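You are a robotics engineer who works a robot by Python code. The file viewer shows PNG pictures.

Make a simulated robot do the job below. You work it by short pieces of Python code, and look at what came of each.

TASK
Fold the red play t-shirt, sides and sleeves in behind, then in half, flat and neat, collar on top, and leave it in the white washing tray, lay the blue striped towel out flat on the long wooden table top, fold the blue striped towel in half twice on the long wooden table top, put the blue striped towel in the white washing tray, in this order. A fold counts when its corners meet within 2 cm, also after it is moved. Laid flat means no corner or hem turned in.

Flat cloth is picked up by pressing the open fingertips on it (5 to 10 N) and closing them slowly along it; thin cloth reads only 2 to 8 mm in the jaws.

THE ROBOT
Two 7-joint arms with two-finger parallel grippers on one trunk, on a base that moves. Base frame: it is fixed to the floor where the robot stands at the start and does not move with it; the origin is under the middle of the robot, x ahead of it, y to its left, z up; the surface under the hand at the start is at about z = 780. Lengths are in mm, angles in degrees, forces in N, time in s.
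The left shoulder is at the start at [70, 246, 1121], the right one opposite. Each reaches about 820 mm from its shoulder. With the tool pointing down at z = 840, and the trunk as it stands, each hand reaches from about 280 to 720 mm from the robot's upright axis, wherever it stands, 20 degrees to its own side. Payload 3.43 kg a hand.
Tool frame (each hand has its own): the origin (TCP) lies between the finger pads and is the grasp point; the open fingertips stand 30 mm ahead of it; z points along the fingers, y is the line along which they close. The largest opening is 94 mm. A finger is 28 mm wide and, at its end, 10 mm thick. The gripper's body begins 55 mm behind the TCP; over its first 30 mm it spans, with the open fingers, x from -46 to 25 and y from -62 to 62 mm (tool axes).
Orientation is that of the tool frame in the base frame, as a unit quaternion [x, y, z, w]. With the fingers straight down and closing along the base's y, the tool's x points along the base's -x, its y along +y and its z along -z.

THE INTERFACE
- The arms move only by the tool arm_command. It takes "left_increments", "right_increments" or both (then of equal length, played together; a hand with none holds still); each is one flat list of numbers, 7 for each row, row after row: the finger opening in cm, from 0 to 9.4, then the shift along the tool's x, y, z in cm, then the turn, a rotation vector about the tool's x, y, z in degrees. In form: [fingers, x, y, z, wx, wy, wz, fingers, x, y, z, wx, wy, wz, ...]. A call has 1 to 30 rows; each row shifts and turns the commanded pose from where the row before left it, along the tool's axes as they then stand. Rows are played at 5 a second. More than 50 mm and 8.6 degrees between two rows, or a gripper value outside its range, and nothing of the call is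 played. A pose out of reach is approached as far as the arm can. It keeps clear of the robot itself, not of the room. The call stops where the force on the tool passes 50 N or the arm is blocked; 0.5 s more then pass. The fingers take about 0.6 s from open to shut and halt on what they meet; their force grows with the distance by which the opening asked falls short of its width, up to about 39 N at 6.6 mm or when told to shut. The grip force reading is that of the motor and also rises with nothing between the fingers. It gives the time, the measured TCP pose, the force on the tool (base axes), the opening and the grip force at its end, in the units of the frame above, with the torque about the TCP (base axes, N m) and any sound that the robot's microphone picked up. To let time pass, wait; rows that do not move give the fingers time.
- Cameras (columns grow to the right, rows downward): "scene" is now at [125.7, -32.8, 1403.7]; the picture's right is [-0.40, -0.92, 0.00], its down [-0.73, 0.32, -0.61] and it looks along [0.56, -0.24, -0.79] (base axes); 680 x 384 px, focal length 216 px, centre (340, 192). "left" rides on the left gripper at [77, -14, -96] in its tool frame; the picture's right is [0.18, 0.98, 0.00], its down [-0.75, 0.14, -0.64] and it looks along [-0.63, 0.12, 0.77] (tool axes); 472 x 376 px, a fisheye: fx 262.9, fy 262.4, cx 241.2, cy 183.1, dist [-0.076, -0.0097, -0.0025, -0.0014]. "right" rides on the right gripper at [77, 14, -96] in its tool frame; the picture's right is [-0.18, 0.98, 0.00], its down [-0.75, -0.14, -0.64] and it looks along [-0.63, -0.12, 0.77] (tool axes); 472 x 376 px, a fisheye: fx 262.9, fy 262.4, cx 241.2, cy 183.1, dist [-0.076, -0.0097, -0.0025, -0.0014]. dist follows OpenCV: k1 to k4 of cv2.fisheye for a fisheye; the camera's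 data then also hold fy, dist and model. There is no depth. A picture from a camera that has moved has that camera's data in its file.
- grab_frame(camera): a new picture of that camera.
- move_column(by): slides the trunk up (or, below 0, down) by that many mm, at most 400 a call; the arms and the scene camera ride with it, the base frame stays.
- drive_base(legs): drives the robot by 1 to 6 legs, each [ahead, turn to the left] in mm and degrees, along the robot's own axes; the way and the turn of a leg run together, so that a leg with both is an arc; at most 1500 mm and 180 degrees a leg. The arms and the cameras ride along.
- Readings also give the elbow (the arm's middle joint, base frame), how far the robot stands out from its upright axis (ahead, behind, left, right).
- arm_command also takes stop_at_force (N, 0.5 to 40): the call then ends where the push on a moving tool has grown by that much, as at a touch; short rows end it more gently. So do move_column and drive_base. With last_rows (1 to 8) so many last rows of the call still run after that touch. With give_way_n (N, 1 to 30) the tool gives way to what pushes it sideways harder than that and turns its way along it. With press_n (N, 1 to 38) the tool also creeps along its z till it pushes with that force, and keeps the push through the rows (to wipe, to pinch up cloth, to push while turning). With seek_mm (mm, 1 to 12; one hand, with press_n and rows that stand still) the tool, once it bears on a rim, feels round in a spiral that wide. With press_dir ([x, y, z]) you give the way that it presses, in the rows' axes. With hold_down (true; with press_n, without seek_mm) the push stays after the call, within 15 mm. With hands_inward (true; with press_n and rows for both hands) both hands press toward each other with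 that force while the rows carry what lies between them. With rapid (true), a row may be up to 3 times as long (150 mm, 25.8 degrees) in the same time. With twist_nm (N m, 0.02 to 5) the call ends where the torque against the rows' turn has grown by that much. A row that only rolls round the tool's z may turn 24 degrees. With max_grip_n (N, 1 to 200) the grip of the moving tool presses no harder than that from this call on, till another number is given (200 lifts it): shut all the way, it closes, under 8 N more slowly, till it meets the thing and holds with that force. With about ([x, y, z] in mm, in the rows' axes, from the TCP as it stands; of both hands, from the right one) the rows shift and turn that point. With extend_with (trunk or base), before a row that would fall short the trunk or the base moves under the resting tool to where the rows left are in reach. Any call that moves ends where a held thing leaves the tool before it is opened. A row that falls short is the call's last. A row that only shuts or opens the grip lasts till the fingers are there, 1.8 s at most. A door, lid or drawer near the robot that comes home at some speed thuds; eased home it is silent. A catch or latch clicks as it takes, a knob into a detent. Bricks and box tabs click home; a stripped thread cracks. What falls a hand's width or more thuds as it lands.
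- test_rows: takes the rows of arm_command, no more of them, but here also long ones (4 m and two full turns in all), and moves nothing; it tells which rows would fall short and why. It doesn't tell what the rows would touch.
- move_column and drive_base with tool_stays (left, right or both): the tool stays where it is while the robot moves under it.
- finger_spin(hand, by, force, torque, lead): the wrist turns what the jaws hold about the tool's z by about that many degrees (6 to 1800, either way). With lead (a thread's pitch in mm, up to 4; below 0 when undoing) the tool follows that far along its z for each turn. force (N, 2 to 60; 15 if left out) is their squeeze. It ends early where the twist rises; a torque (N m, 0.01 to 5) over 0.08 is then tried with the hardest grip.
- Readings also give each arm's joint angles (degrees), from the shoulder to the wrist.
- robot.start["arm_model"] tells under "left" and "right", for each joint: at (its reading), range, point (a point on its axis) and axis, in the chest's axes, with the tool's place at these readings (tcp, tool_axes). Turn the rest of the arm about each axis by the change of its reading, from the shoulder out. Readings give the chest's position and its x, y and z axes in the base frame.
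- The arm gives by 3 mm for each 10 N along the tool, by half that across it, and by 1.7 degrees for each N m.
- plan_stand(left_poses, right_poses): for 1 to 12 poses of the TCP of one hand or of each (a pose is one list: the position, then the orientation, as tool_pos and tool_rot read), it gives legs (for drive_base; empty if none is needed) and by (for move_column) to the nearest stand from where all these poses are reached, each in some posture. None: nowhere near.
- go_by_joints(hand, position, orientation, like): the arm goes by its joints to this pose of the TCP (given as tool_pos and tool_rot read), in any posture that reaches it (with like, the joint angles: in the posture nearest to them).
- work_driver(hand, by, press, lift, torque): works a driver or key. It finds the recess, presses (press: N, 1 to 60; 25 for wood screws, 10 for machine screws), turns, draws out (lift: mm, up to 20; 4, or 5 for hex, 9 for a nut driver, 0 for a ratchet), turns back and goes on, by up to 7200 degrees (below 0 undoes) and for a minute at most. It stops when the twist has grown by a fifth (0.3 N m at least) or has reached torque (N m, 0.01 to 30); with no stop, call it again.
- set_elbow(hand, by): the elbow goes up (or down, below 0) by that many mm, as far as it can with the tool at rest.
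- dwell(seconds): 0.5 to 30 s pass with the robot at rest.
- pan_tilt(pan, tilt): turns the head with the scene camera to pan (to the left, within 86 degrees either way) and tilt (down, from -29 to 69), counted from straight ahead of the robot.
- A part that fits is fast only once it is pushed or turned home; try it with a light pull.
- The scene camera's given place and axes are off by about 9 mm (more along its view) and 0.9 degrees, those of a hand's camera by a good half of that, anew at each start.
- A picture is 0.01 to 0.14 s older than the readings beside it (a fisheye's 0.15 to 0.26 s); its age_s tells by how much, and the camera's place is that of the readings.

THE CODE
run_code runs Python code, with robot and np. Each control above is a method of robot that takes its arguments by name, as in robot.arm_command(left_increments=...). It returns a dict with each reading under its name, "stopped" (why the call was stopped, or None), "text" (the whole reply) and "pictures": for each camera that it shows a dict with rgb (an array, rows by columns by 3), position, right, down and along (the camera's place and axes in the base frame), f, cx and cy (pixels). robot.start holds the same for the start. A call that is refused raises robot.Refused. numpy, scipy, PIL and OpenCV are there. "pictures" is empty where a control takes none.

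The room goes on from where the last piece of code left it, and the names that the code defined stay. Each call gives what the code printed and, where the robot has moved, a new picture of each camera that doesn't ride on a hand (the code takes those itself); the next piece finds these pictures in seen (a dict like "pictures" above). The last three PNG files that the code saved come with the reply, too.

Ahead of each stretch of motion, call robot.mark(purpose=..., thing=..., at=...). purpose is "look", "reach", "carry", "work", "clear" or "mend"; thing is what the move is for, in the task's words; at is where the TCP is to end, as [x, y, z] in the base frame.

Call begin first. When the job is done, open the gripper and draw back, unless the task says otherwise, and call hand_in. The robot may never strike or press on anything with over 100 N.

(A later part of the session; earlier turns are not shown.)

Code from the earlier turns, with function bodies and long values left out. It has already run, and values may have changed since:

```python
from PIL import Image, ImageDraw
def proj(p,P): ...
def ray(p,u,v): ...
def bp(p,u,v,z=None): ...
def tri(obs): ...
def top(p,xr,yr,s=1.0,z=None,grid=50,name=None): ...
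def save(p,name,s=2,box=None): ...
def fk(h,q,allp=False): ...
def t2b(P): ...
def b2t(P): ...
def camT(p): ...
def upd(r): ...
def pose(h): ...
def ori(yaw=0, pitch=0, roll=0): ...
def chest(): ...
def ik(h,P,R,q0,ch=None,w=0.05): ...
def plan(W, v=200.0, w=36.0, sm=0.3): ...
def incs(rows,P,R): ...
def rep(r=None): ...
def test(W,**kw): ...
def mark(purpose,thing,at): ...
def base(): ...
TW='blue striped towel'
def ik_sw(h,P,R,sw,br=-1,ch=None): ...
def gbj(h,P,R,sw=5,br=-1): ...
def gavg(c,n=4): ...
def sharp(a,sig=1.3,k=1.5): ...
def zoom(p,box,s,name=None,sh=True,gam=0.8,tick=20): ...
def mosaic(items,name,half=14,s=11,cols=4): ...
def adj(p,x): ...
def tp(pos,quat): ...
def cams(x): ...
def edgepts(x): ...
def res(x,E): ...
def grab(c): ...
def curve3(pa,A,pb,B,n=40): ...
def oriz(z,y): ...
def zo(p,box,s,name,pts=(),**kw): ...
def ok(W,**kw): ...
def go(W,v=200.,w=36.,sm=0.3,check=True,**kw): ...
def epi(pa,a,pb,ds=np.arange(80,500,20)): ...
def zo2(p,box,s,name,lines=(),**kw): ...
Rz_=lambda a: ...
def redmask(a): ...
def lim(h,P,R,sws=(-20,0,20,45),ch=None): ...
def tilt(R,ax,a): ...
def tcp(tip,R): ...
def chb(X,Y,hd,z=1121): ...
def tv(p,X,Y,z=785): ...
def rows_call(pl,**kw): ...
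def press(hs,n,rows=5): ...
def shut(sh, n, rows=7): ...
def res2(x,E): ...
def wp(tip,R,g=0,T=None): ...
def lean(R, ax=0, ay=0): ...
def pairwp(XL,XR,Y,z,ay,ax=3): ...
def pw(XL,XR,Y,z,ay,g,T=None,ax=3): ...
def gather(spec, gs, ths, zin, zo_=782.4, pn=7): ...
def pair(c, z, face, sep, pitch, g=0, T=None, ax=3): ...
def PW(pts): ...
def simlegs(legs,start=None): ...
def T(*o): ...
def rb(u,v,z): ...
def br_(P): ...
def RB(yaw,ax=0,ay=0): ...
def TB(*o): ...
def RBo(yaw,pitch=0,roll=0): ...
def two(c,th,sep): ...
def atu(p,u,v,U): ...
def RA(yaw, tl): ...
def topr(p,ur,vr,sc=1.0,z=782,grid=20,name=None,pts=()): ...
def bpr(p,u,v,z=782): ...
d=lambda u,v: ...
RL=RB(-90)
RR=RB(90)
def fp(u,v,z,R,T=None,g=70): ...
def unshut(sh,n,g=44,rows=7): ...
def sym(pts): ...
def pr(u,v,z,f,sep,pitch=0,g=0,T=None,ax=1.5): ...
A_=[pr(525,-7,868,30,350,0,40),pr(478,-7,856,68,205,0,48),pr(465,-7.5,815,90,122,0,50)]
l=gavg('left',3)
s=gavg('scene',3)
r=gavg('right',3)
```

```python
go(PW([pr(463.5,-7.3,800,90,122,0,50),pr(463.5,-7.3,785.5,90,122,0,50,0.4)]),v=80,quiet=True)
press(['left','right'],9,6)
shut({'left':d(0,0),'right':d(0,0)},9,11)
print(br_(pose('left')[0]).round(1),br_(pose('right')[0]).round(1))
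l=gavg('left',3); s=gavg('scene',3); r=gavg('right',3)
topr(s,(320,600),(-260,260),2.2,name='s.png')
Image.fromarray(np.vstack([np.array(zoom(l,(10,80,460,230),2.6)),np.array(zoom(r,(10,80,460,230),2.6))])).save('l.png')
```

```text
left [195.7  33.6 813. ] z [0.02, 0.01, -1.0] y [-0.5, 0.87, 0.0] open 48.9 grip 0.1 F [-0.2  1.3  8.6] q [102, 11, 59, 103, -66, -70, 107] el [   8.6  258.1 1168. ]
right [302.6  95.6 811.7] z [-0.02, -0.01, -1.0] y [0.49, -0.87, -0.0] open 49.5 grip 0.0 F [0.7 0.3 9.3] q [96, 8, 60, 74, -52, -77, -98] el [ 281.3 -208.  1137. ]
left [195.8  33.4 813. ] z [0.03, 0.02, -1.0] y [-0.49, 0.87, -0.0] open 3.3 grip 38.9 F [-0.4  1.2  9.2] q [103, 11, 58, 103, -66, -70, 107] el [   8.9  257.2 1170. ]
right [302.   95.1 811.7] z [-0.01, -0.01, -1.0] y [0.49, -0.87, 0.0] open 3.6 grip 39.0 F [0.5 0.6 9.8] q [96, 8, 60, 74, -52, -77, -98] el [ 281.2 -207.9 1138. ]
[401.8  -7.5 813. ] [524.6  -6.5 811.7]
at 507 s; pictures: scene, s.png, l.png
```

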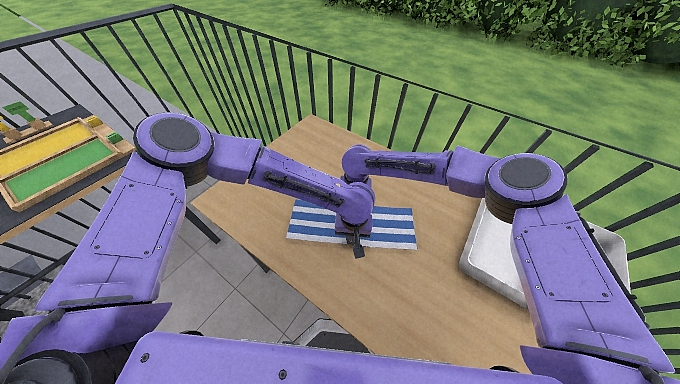

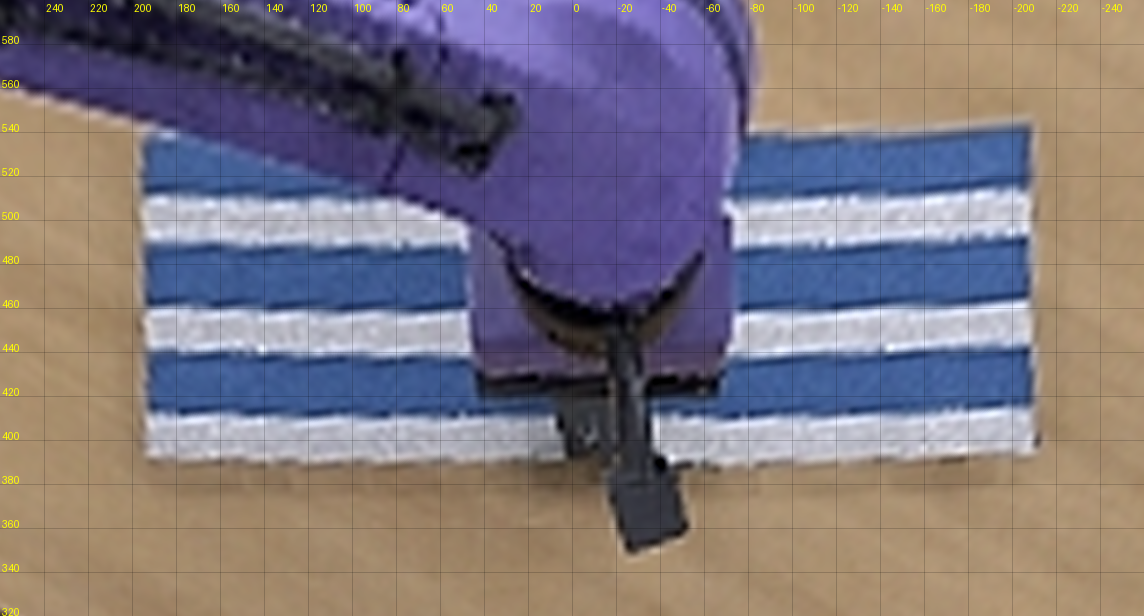

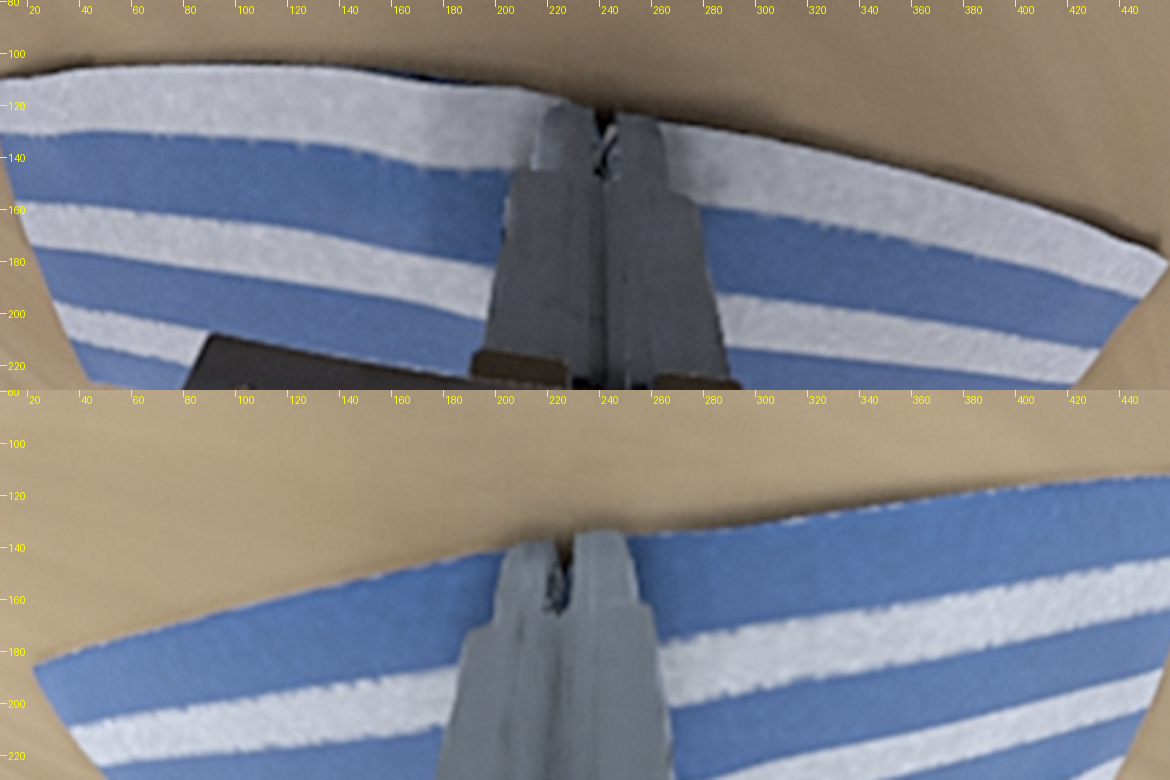

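```python
mark('work',TW,rb(670,54,1045))
go(PW([pr(463.5,-7.3,815,90,123,0,0),pr(466,-7.3,875,90,124,0,0)]),v=100)
l=gavg('left',2); s=gavg('scene',2); r=gavg('right',2)
zoom(s,(290,190,420,280),8,'s.png',tick=10)
Image.fromarray(np.vstack([np.array(zoom(l,(60,10,420,170),3.2)),np.array(zoom(r,(60,10,420,170),3.2))])).save('l.png')
```

```text
left [197.4  35.4 901.5] z [0.02, 0.01, -1.0] y [-0.49, 0.87, -0.0] open 3.3 grip 39.1 F [2.7 1.8 0.5] q [113, 15, 64, 107, -53, -77, 105] el [ -14.4  264.4 1221. ]
right [306.7  96.1 900.6] z [-0.03, -0.02, -1.0] y [0.49, -0.87, 0.0] open 3.6 grip 39.0 F [-2.3 -1.5 -0.5] q [106, 10, 63, 77, -42, -86, -96] el [ 279.2 -221.3 1188. ]
at 509 s; pictures: scene, s.png, l.png
```

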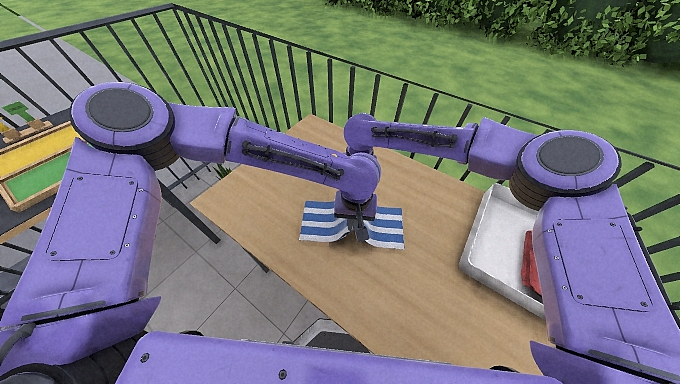

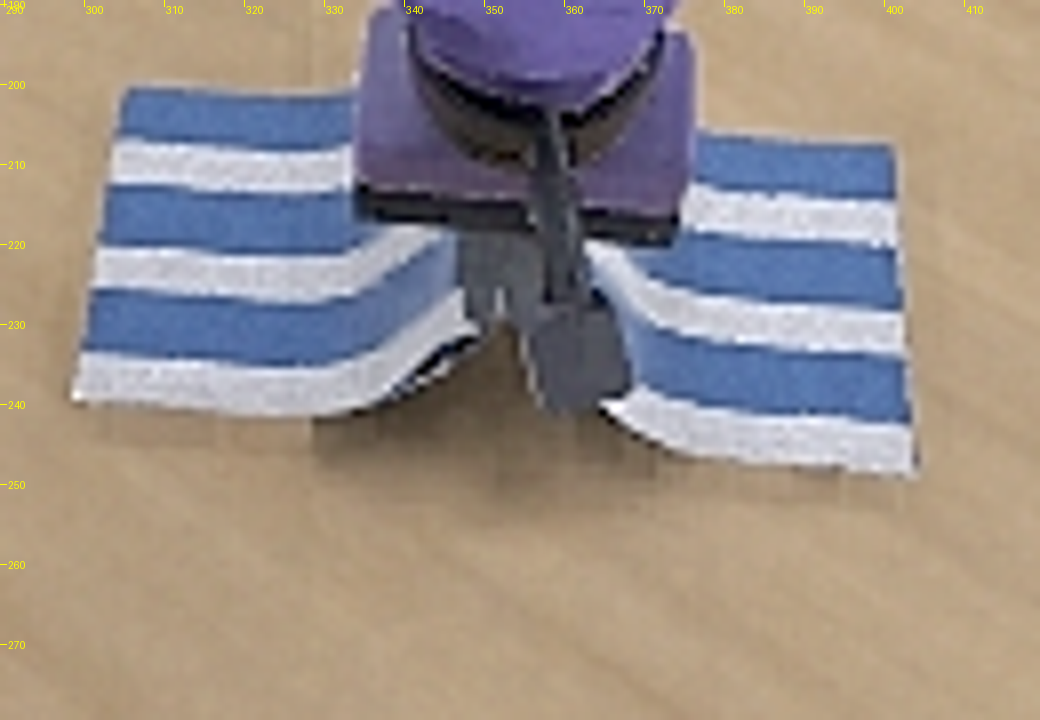

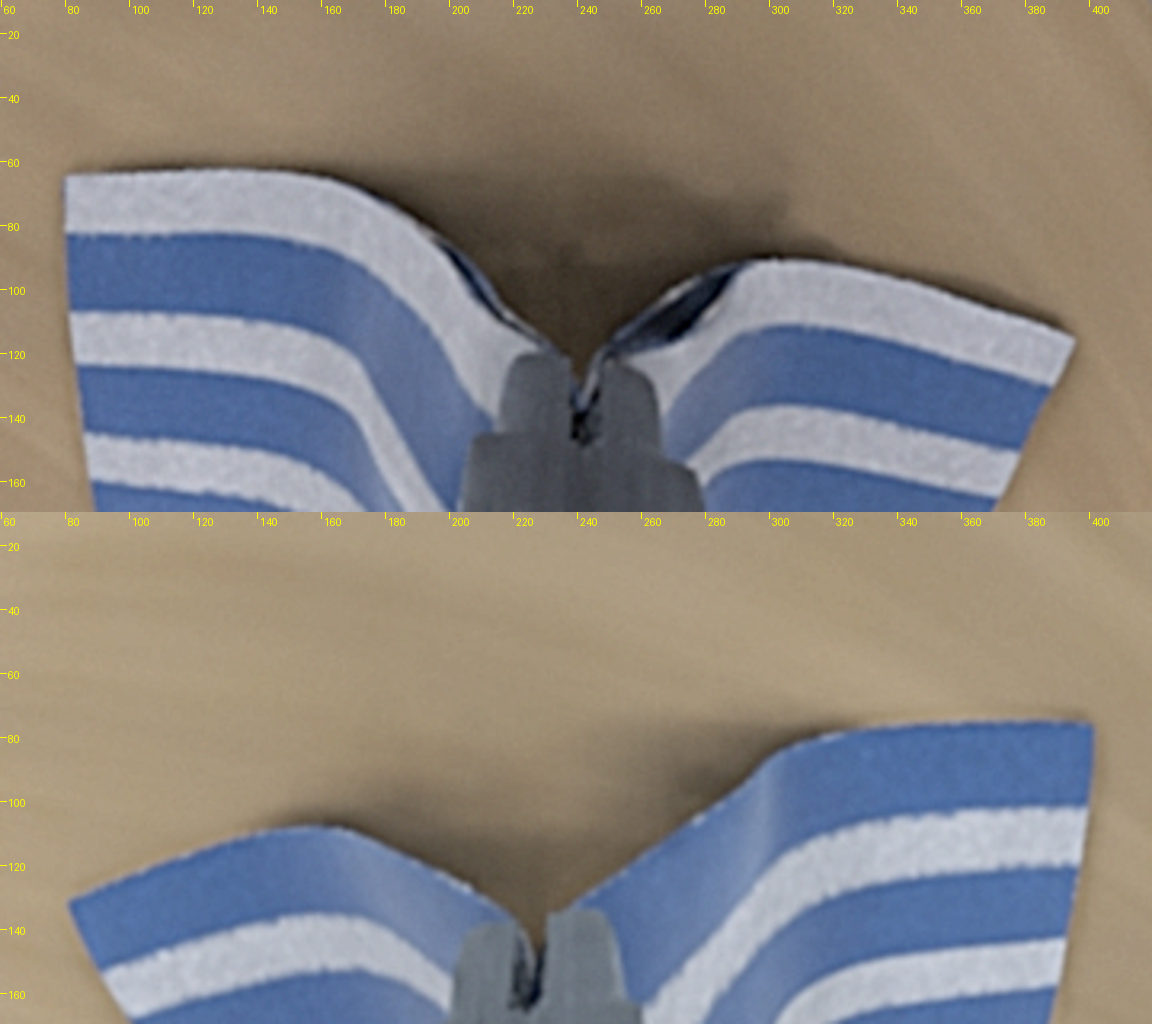

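```python
go(PW([pr(468,-7.3,950,90,121,0,0),pr(485,-7.3,1010,84,121,0,0),pr(570,-7,1030,45,121,6,0),pr(680,-7,1028,0,121,20,0)]),v=150,w=36)
l=grab('left'); s=grab('scene'); r=grab('right')
zoom(s,(310,90,410,210),7,'s.png',tick=10)
Image.fromarray(np.hstack([np.array(zoom(l,(130,10,330,200),3.2)),np.array(zoom(r,(130,10,330,200),3.2))])).save('l.png')
```

```text
left [ 399.2  219.9 1053.9] z [0.3, 0.14, -0.94] y [0.82, 0.47, 0.33] open 3.3 grip 38.6 F [-0.1  0.5 -0.1] q [100, 10, 93, 53, -65, -102, -15] el [  15.4  246.7 1174. ]
right [ 459.3  113.6 1056. ] z [0.28, 0.19, -0.94] y [-0.82, -0.47, -0.34] open 3.6 grip 39.7 F [ 0.5 -0.  -0.8] q [123, 5, 48, 57, -31, -76, -30] el [ 245.4 -217.4 1262. ]
at 515 s; pictures: scene, s.png, l.png
```

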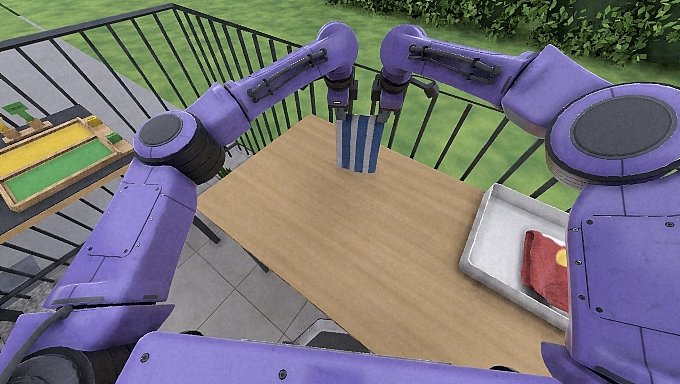

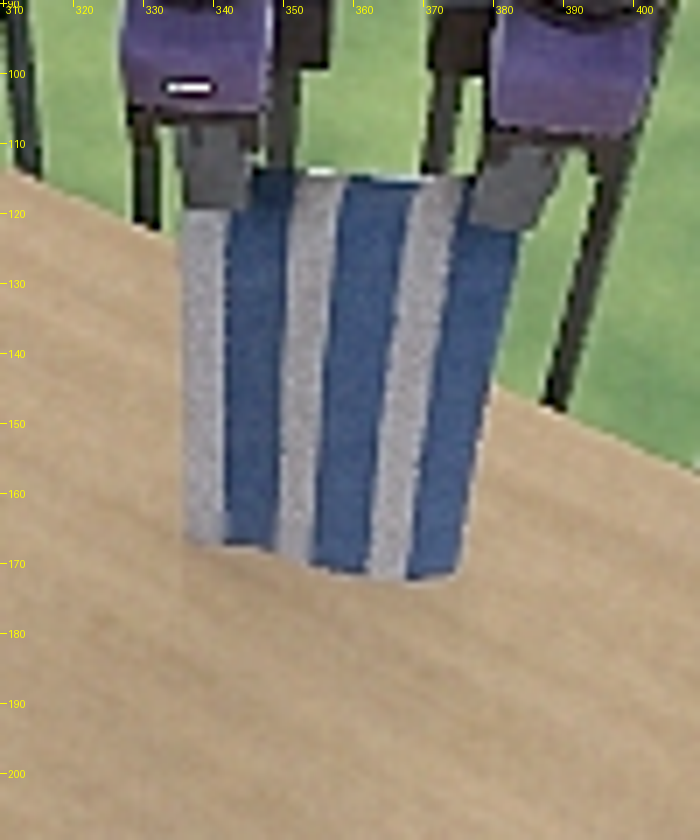

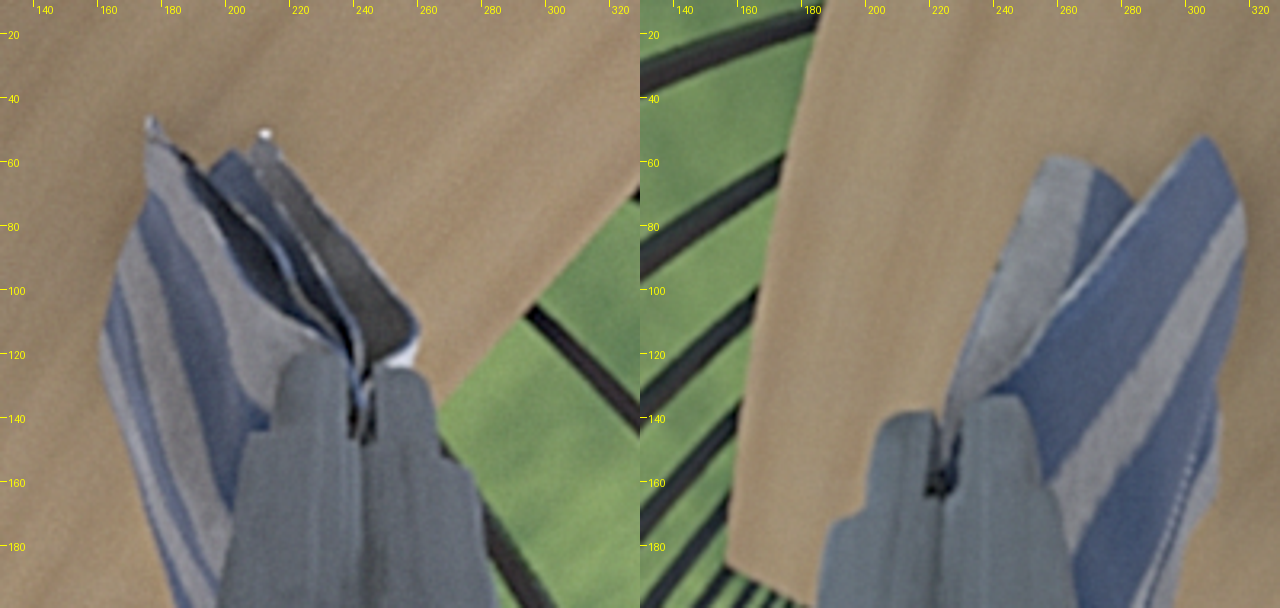

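```python
W=PW([pr(678,-7,1003,0,121,20,0),pr(645,-7,980,0,121,22,0),pr(600,-7,951,0,121,24,0),pr(520,-7,878,0,121,28,0),pr(452,-7,816,0,121,32,0),pr(418,-7,796,0,121,35,0),pr(403,-7,791,0,121,35,0)])
mark('work',TW,W['left'][-1][0])
go(W,v=105)
l=gavg('left',3); s=gavg('scene',3); r=gavg('right',3)
topr(s,(340,660),(-130,120),3,name='s.png')
Image.fromarray(np.hstack([np.array(topr(l,(380,640),(-20,110),3.6,grid=10,z=785)),np.array(topr(r,(380,640),(-125,5),3.6,grid=10,z=785))])).save('l.png')
Image.fromarray(np.hstack([np.array(zoom(l,(200,70,420,230),3)),np.array(zoom(r,(50,70,270,230),3))])).save('r.png')
```

```text
left [152.1  79.1 815.7] z [0.51, 0.26, -0.82] y [0.71, 0.4, 0.58] open 3.6 grip 39.0 F [1.3 0.3 3.3] q [83, 31, 67, 130, -117, -100, 51] el [ -62.3  325.8 1075. ]
right [211.3 -26.  815.6] z [0.48, 0.31, -0.82] y [-0.71, -0.4, -0.57] open 3.9 grip 39.1 F [ 1.5  1.5 -0.4] q [131, -9, 33, 132, -121, -52, 81] el [ 192.2 -172.4 1288. ]
at 520 s; pictures: scene, s.png, l.png, r.png
```

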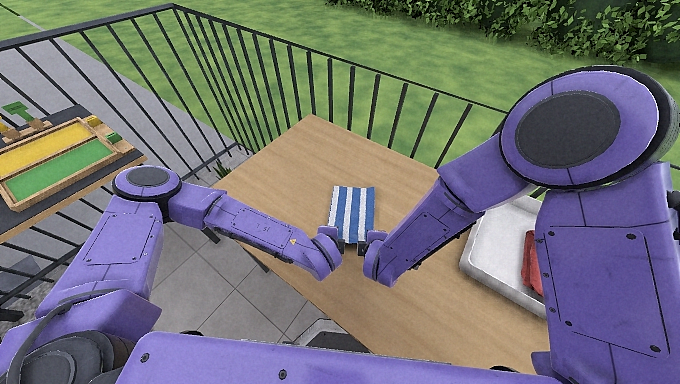

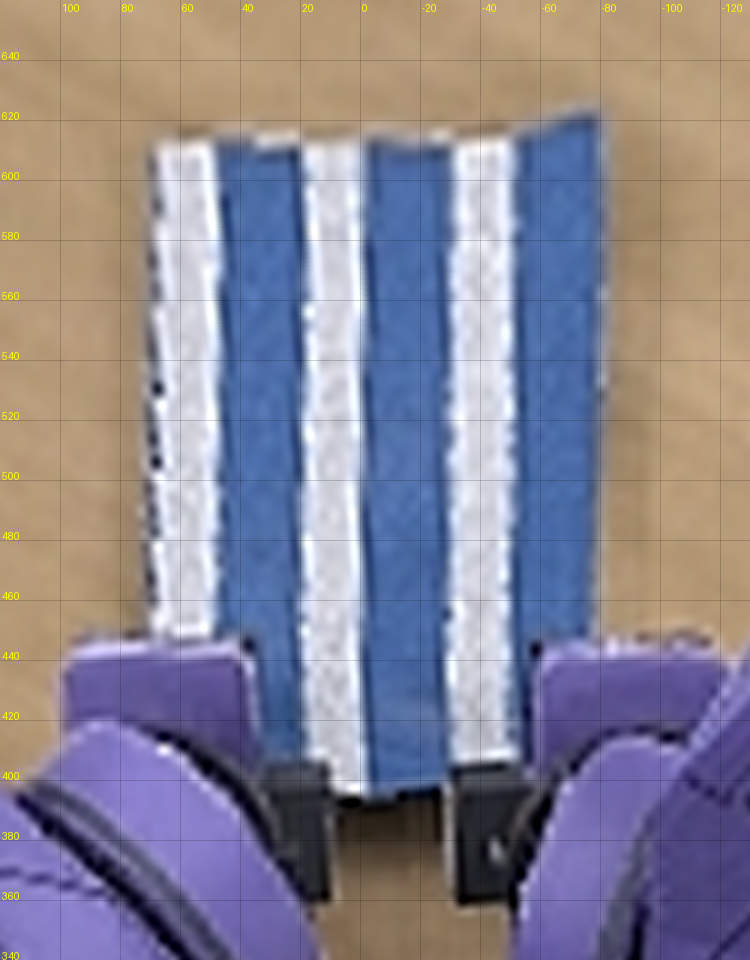

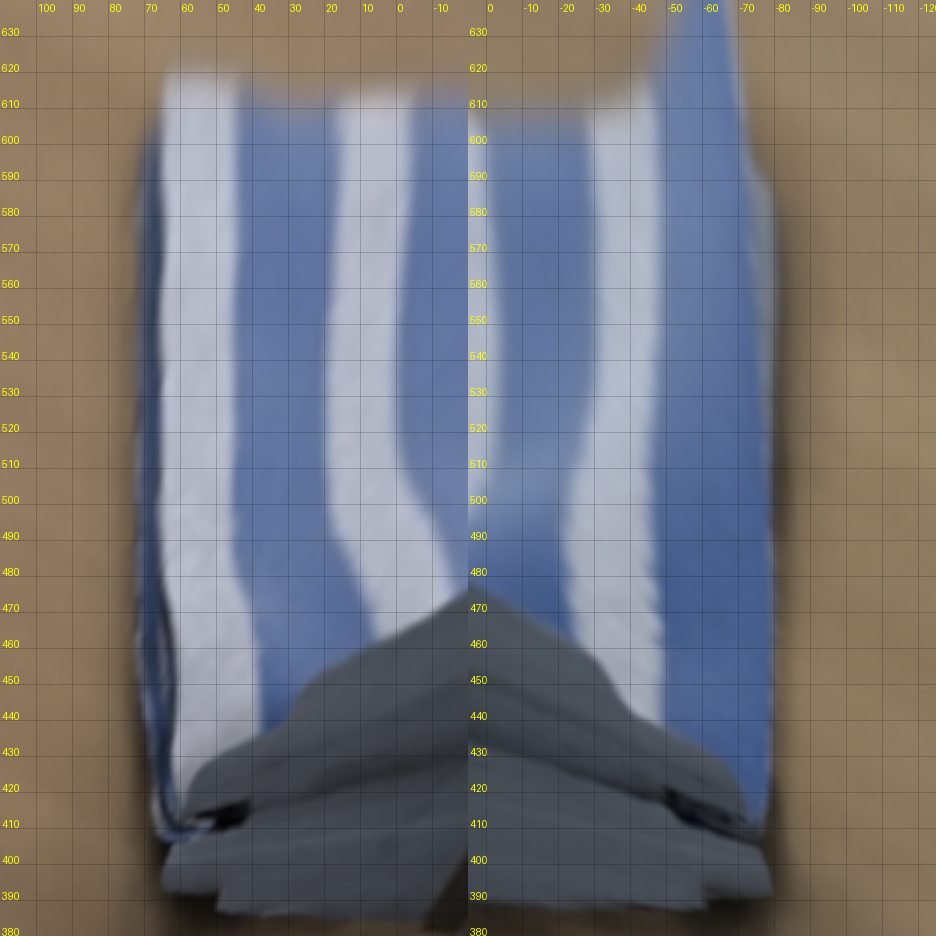

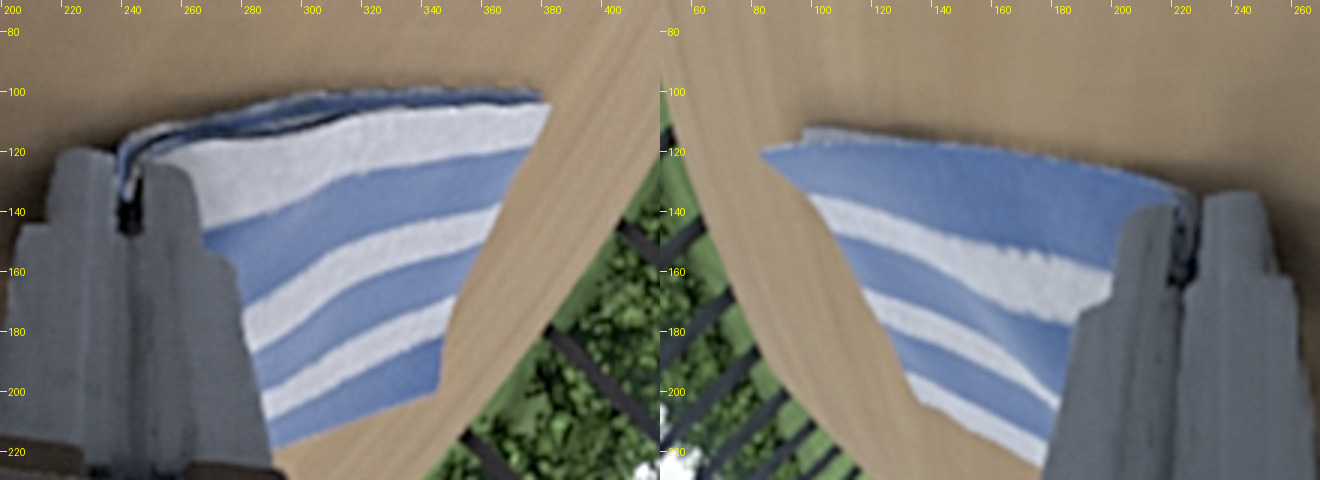

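```python
l=gavg('left',8); s=gavg('scene',8); r=gavg('right',8)
zoom(r,(70,100,150,150),13,'r.png',tick=5); zoom(l,(330,85,400,130),13,'l.png',tick=5); zoom(s,(322,175,385,225),16,'s.png',tick=5)
```

```text
at 520 s; pictures: r.png, l.png, s.png
```

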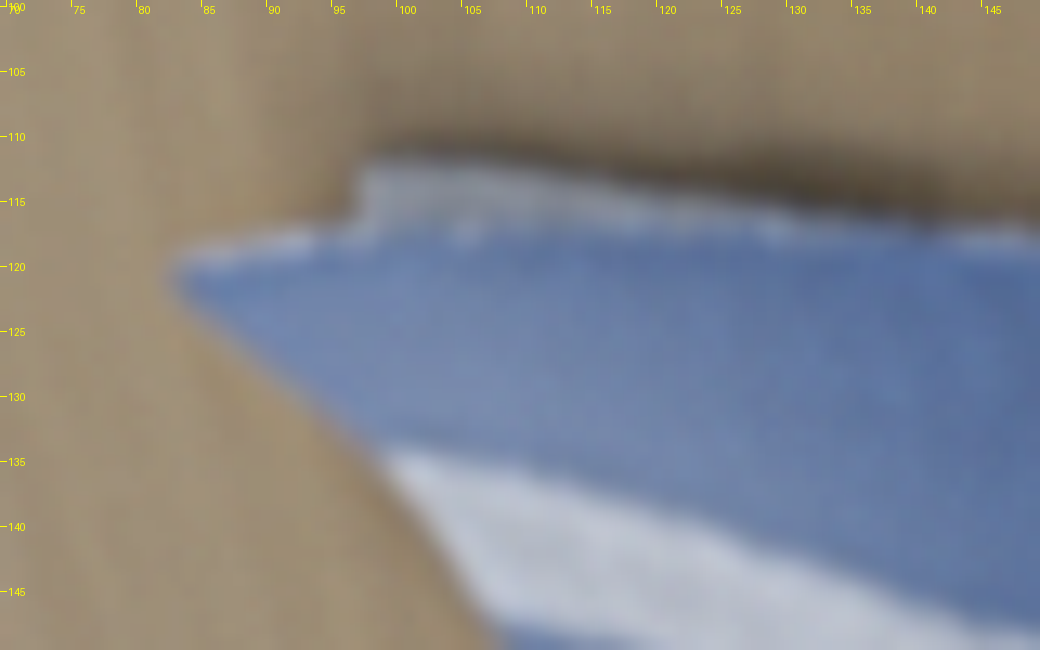

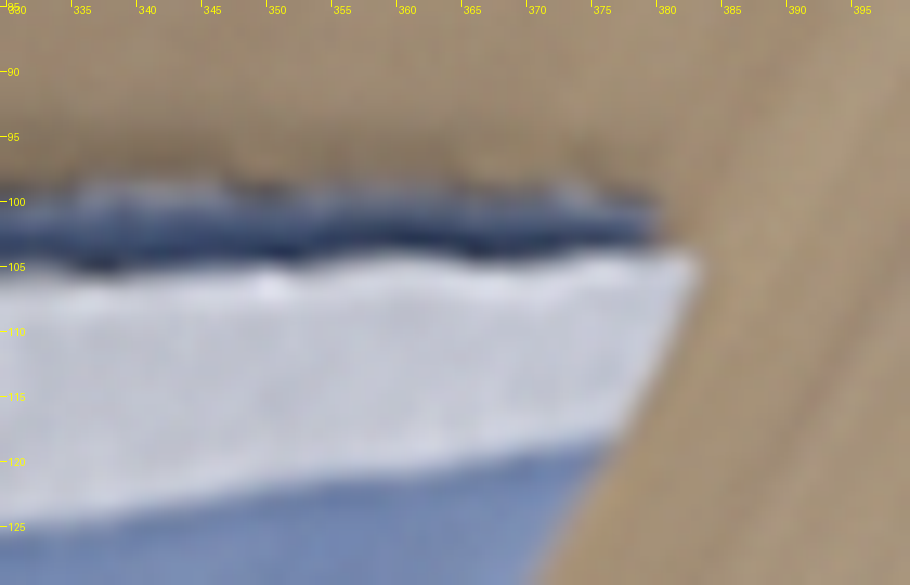

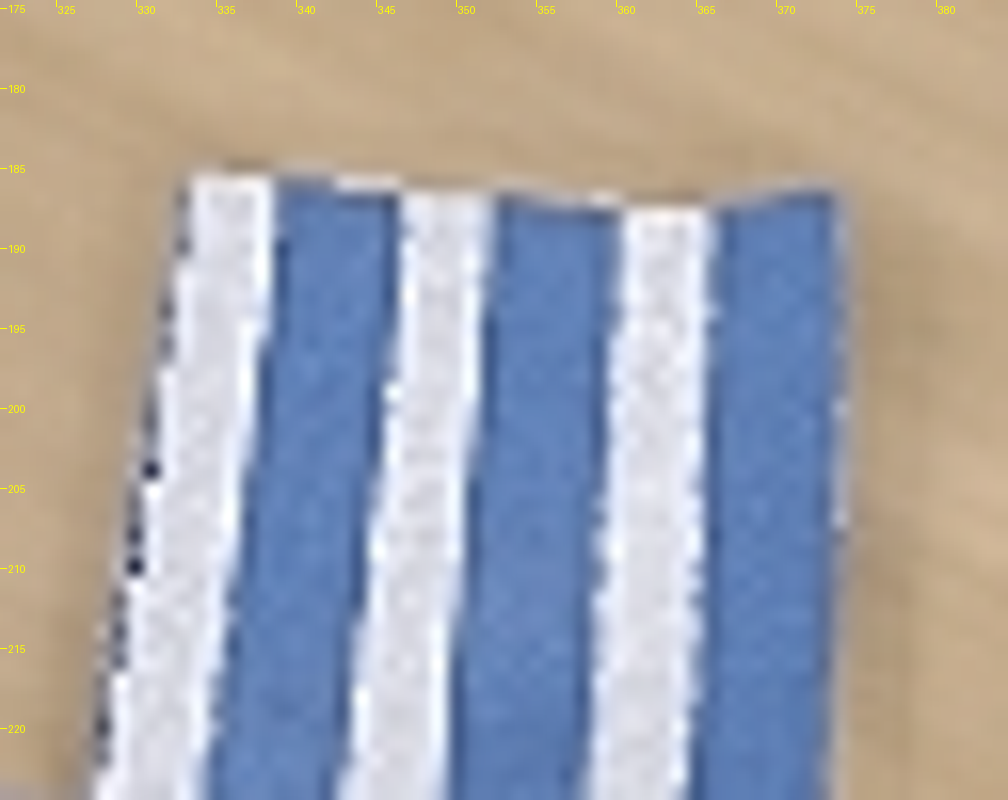

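```python
print('top right'); TB((s,373.7,186.2),(r,82.5,120.3)); TB((l,346,199.5),(r,82.5,120.3)); TB((s,373.7,186.2),(l,346,199.5))
print('top left'); TB((s,333.5,185.3),(l,383.3,104.3)); TB((l,383.3,104.3),(r,136,204))
for z in (782,785,788,792): print(z,'botR',bpr(r,97,112,z),'botL',bpr(l,380,100.5,z))
print(br_(np.array(r['position'])),br_(np.array(l['position'])))
```

```text
top right
[610.  -76.7 798.8] [0.3 0.3]
[609.9 -76.6 800.2] [1.4 1.4]
[608.6 -76.2 801.7] [0.7 0.7]
top left
[607.1  67.2 788.7] [0.1 0.1]
[605.2  67.5 788.9] [0.3 0.3]
782 botR [596.3 -77.7 782. ] botL [609.5  68.3 782. ]
785 botR [587.9 -79.9 785. ] botL [601.2  70.1 785. ]
788 botR [579.4 -82.1 788. ] botL [592.9  71.9 788. ]
792 botR [568.2 -85.  792. ] botL [581.9  74.3 792. ]
[ 317.2 -150.7  881.3] [319.1 132.  887. ]
at 520 s; pictures: none, as the robot has not moved
```

```python
W=PW([pr(403,-7,792,0,121,34,0,0.3),pr(400,-7,793.5,0,121,28,18,0.6),pr(372,-7,791,0,122,10,20,0.8),pr(352,-7,791,0,124,6,20,0.4),pr(370,-7,850,0,150,3,30,0.7),pr(440,-7,880,0,190,0,30,0.7)])
mark('clear',TW,W['left'][-1][0])
go(W,v=110)
l=gavg('left',5); s=gavg('scene',5); r=gavg('right',5)
topr(s,(340,660),(-130,120),3,name='s.png')
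Image.fromarray(np.hstack([np.array(topr(l,(350,640),(-20,110),3.4,grid=10,z=785)),np.array(topr(r,(350,640),(-125,5),3.4,grid=10,z=785))])).save('l.png')
Image.fromarray(np.hstack([np.array(zoom(l,(150,70,410,240),2.6)),np.array(zoom(r,(50,70,310,240),2.6))])).save('r.png')
```

```text
left [180.5 136.4 908.7] z [0.01, -0.03, -1.0] y [0.87, 0.5, -0.0] open 30.3 grip 0.0 F [-1.1 -0.2 -0.8] q [93, 38, 84, 111, -58, -100, 13] el [ -86.4  345.4 1130. ]
right [275.5 -31.3 909.7] z [-0.01, 0.02, -1.0] y [-0.87, -0.5, -0.0] open 28.8 grip 0.0 F [0.4 0.  0.7] q [134, 20, 38, 113, -39, -57, -16] el [ 250.  -304.1 1300. ]
at 524 s; pictures: scene, s.png, l.png, r.png
```

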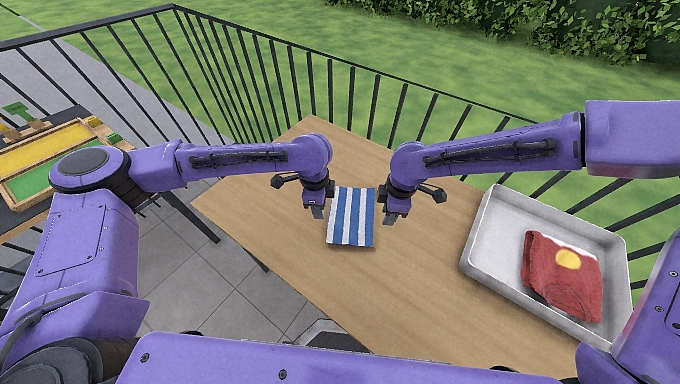

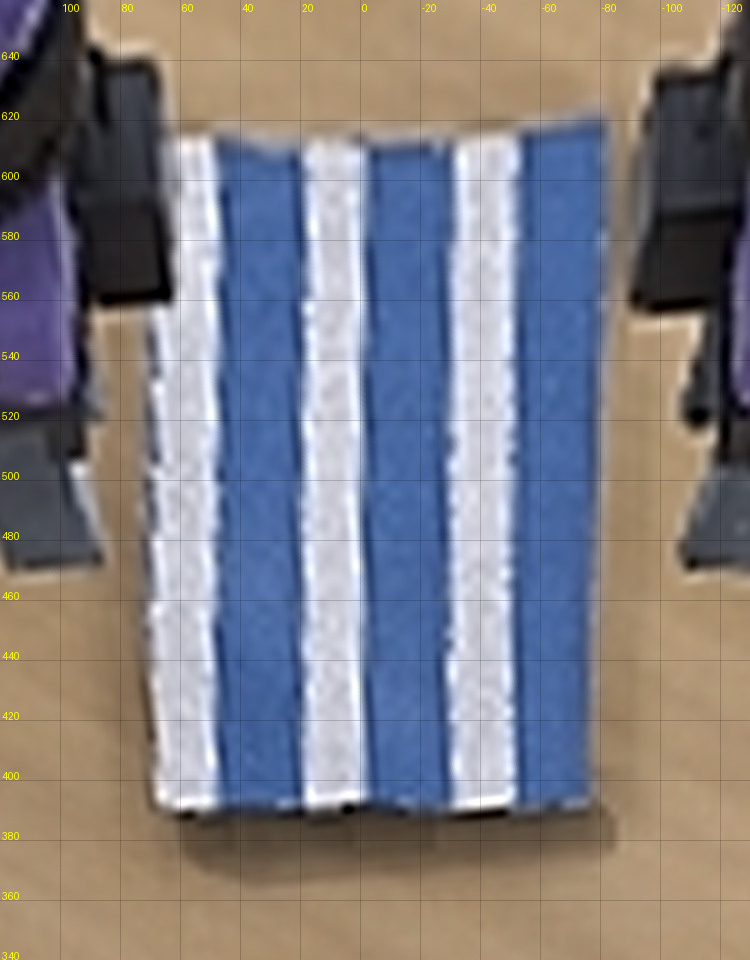

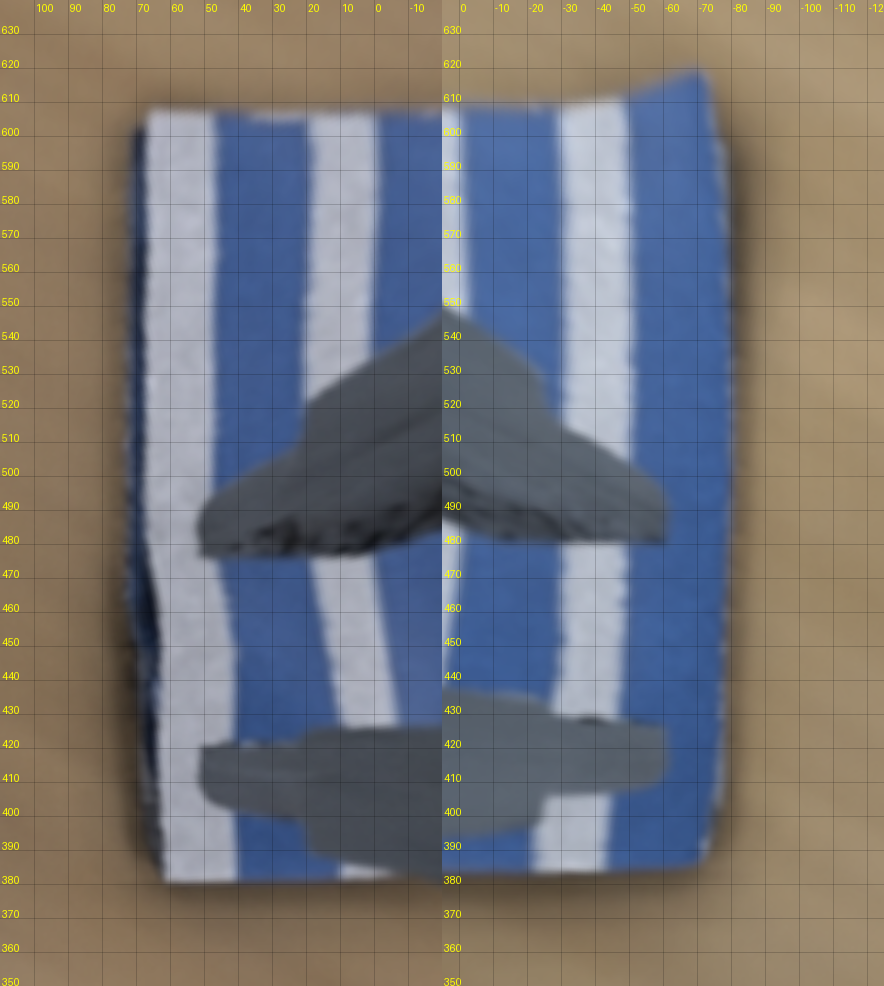

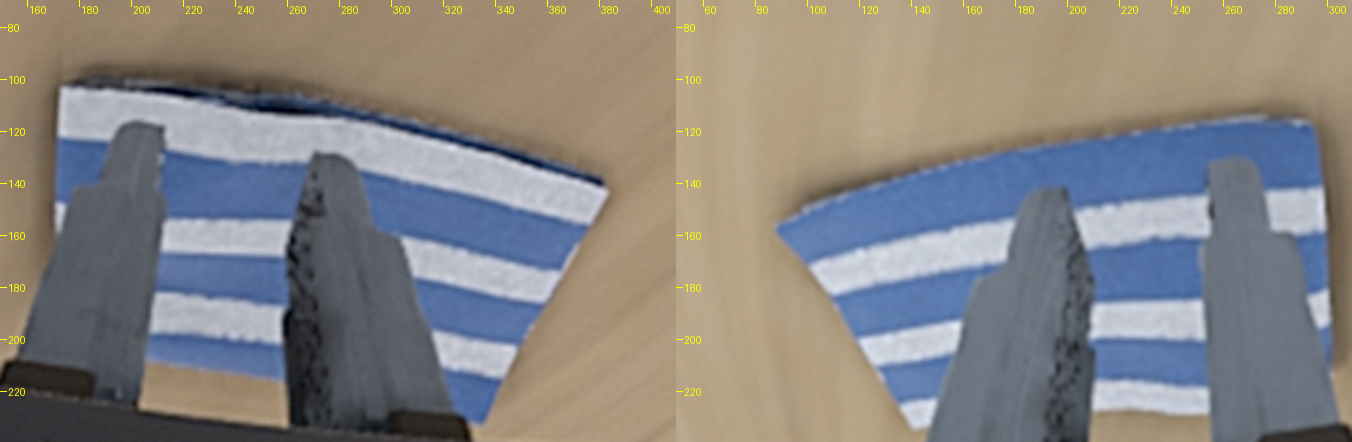

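```python
l1,r1,s1=l,r,s
mark('work',TW,rb(572,-64,815))
go({'right':[wp(rb(545,-75,850),RR,46),wp(rb(572,-64,815),RR,46),wp(rb(572,-64,788),RR,46,0.6)],'left':[wp(rb(470,105,885),RL,30),wp(rb(480,115,885),RL,30),wp(rb(480,115,885),RL,30,0.6)]},v=130,quiet=True)
press(['right'],6,7)
rp=gavg('right',4)
zoom(rp,(130,90,330,220),5,'r.png',tick=10)
go({'right':[wp(rb(572,-64,805),RR,46,0.4),wp(rb(545,-95,840),RR,46),wp(rb(500,-120,850),RB(90,0,20),40)]},v=130)
l=gavg('left',5); s=gavg('scene',5); r=gavg('right',6)
topr(s,(340,660),(-130,120),3,name='s.png'); zoom(r,(60,80,340,240),4,'l.png',tick=10)
```

```text
left [202.5 178.4 915.4] z [0.0, -0.0, -1.0] y [0.87, 0.5, -0.0] open 30.3 grip 0.1 F [-0.4 -0.1  0.8] q [94, 38, 83, 103, -56, -102, 6] el [ -87.4  345.1 1134. ]
right [372.2  69.  814.2] z [0.0, 0.0, -1.0] y [-0.87, -0.49, -0.01] open 44.7 grip 0.0 F [ 0.  -1.4  6.4] q [106, 4, 40, 68, -33, -64, -28] el [ 270. -199. 1180.]
left [203.1 179.  915.1] z [-0.0, -0.0, -1.0] y [0.87, 0.5, -0.0] open 30.3 grip 0.0 F [-1.  -0.3  0.7] q [94, 38, 83, 103, -56, -102, 6] el [ -87.4  345.1 1134. ]
right [342.9 -24.5 876.4] z [-0.17, 0.29, -0.94] y [-0.87, -0.5, 0.0] open 41.7 grip 0.1 F [1.  1.1 0.8] q [120, 36, 41, 101, -36, -52, -39] el [ 293.9 -359.4 1224. ]
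at 531 s; pictures: scene, r.png, s.png, l.png
```

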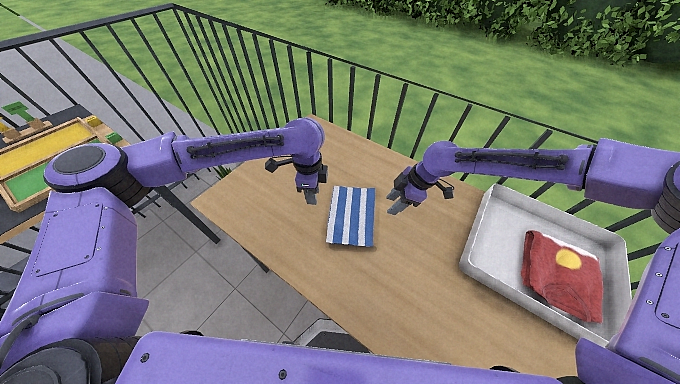

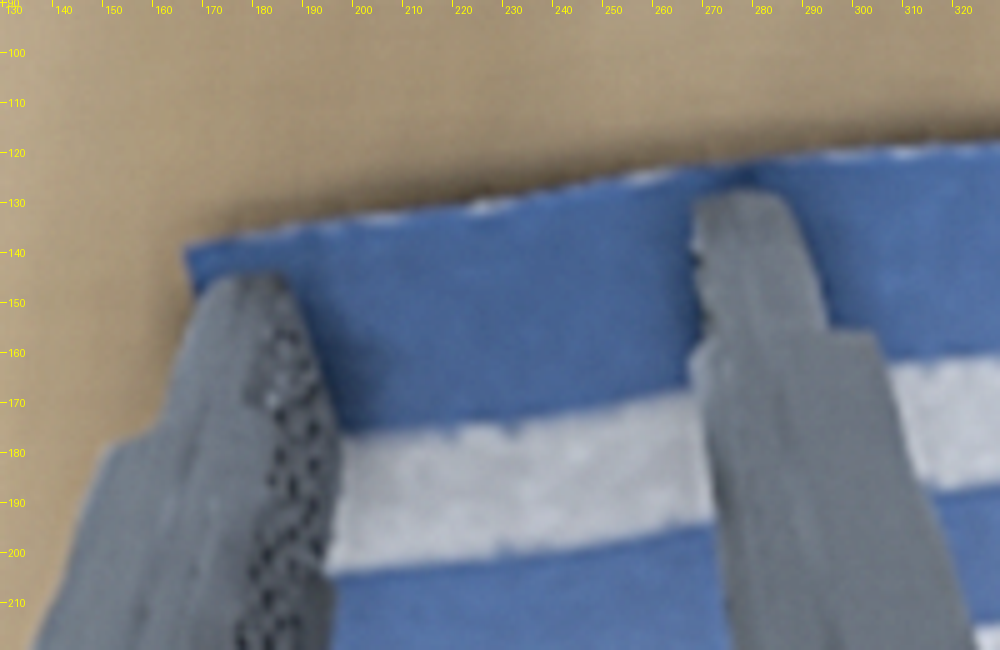

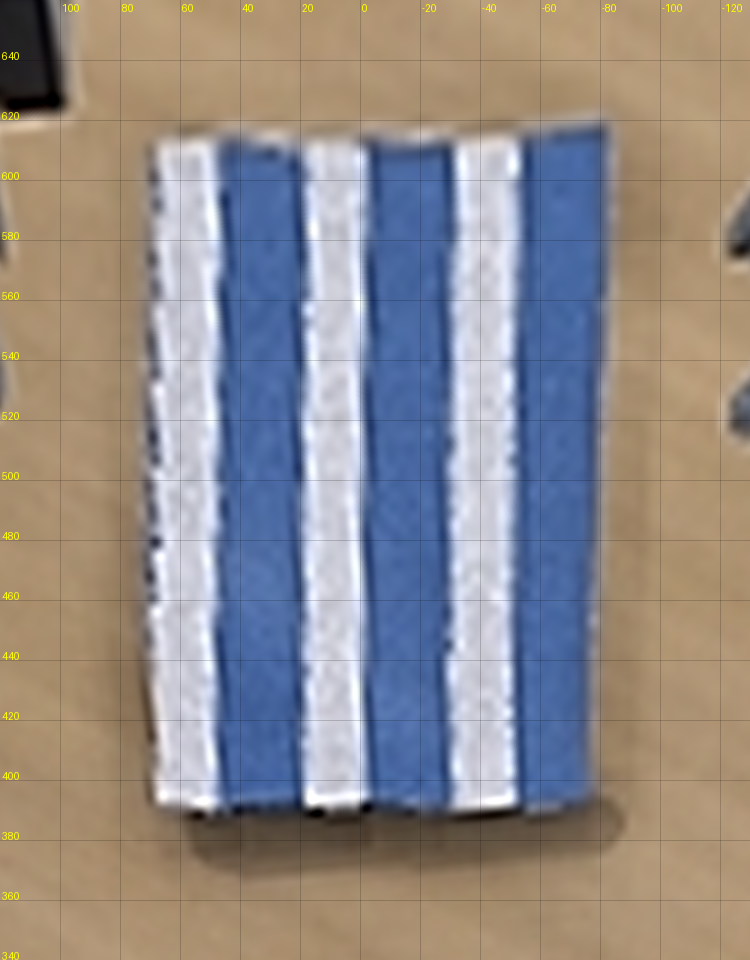

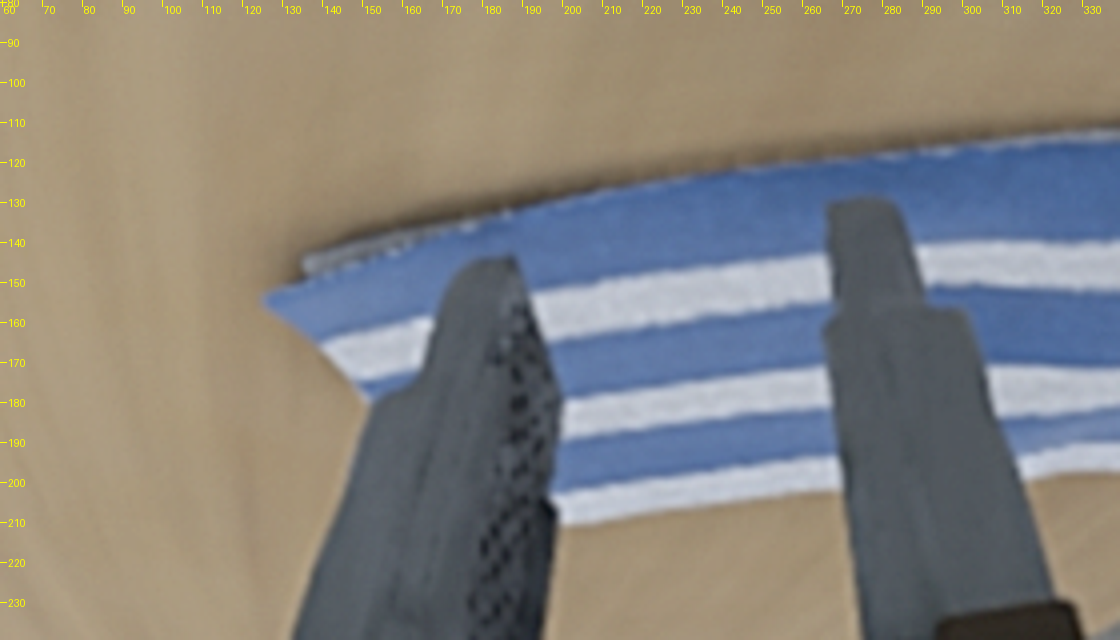

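```python
print('top right'); TB((s,373.8,186.6),(r,124.7,154))
for z in (781,783,785): print(z,'botR',bpr(r,135.3,144,z))
print('pressed top',bpr(rp,166.5,139,785))
zoom(r,(115,125,175,170),16,'r.png',tick=5); zoom(l,(140,60,400,200),4.4,'l.png',tick=10); zoom(s,(322,175,385,255),12,'s.png',tick=5)
print(br_(np.array(r['position'])),br_(np.array(l['position'])))
```

```text
top right
[609.8 -77.8 793.8] [2.7 2.7]
781 botR [598.7 -75.9 781. ]
783 botR [597.2 -78.  783. ]
785 botR [595.7 -80.1 785. ]
pressed top [605.8 -82.6 785. ]
[ 482.6 -239.4  938.6] [ 466.2  191.1 1013.7]
at 531 s; pictures: r.png, l.png, s.png
```

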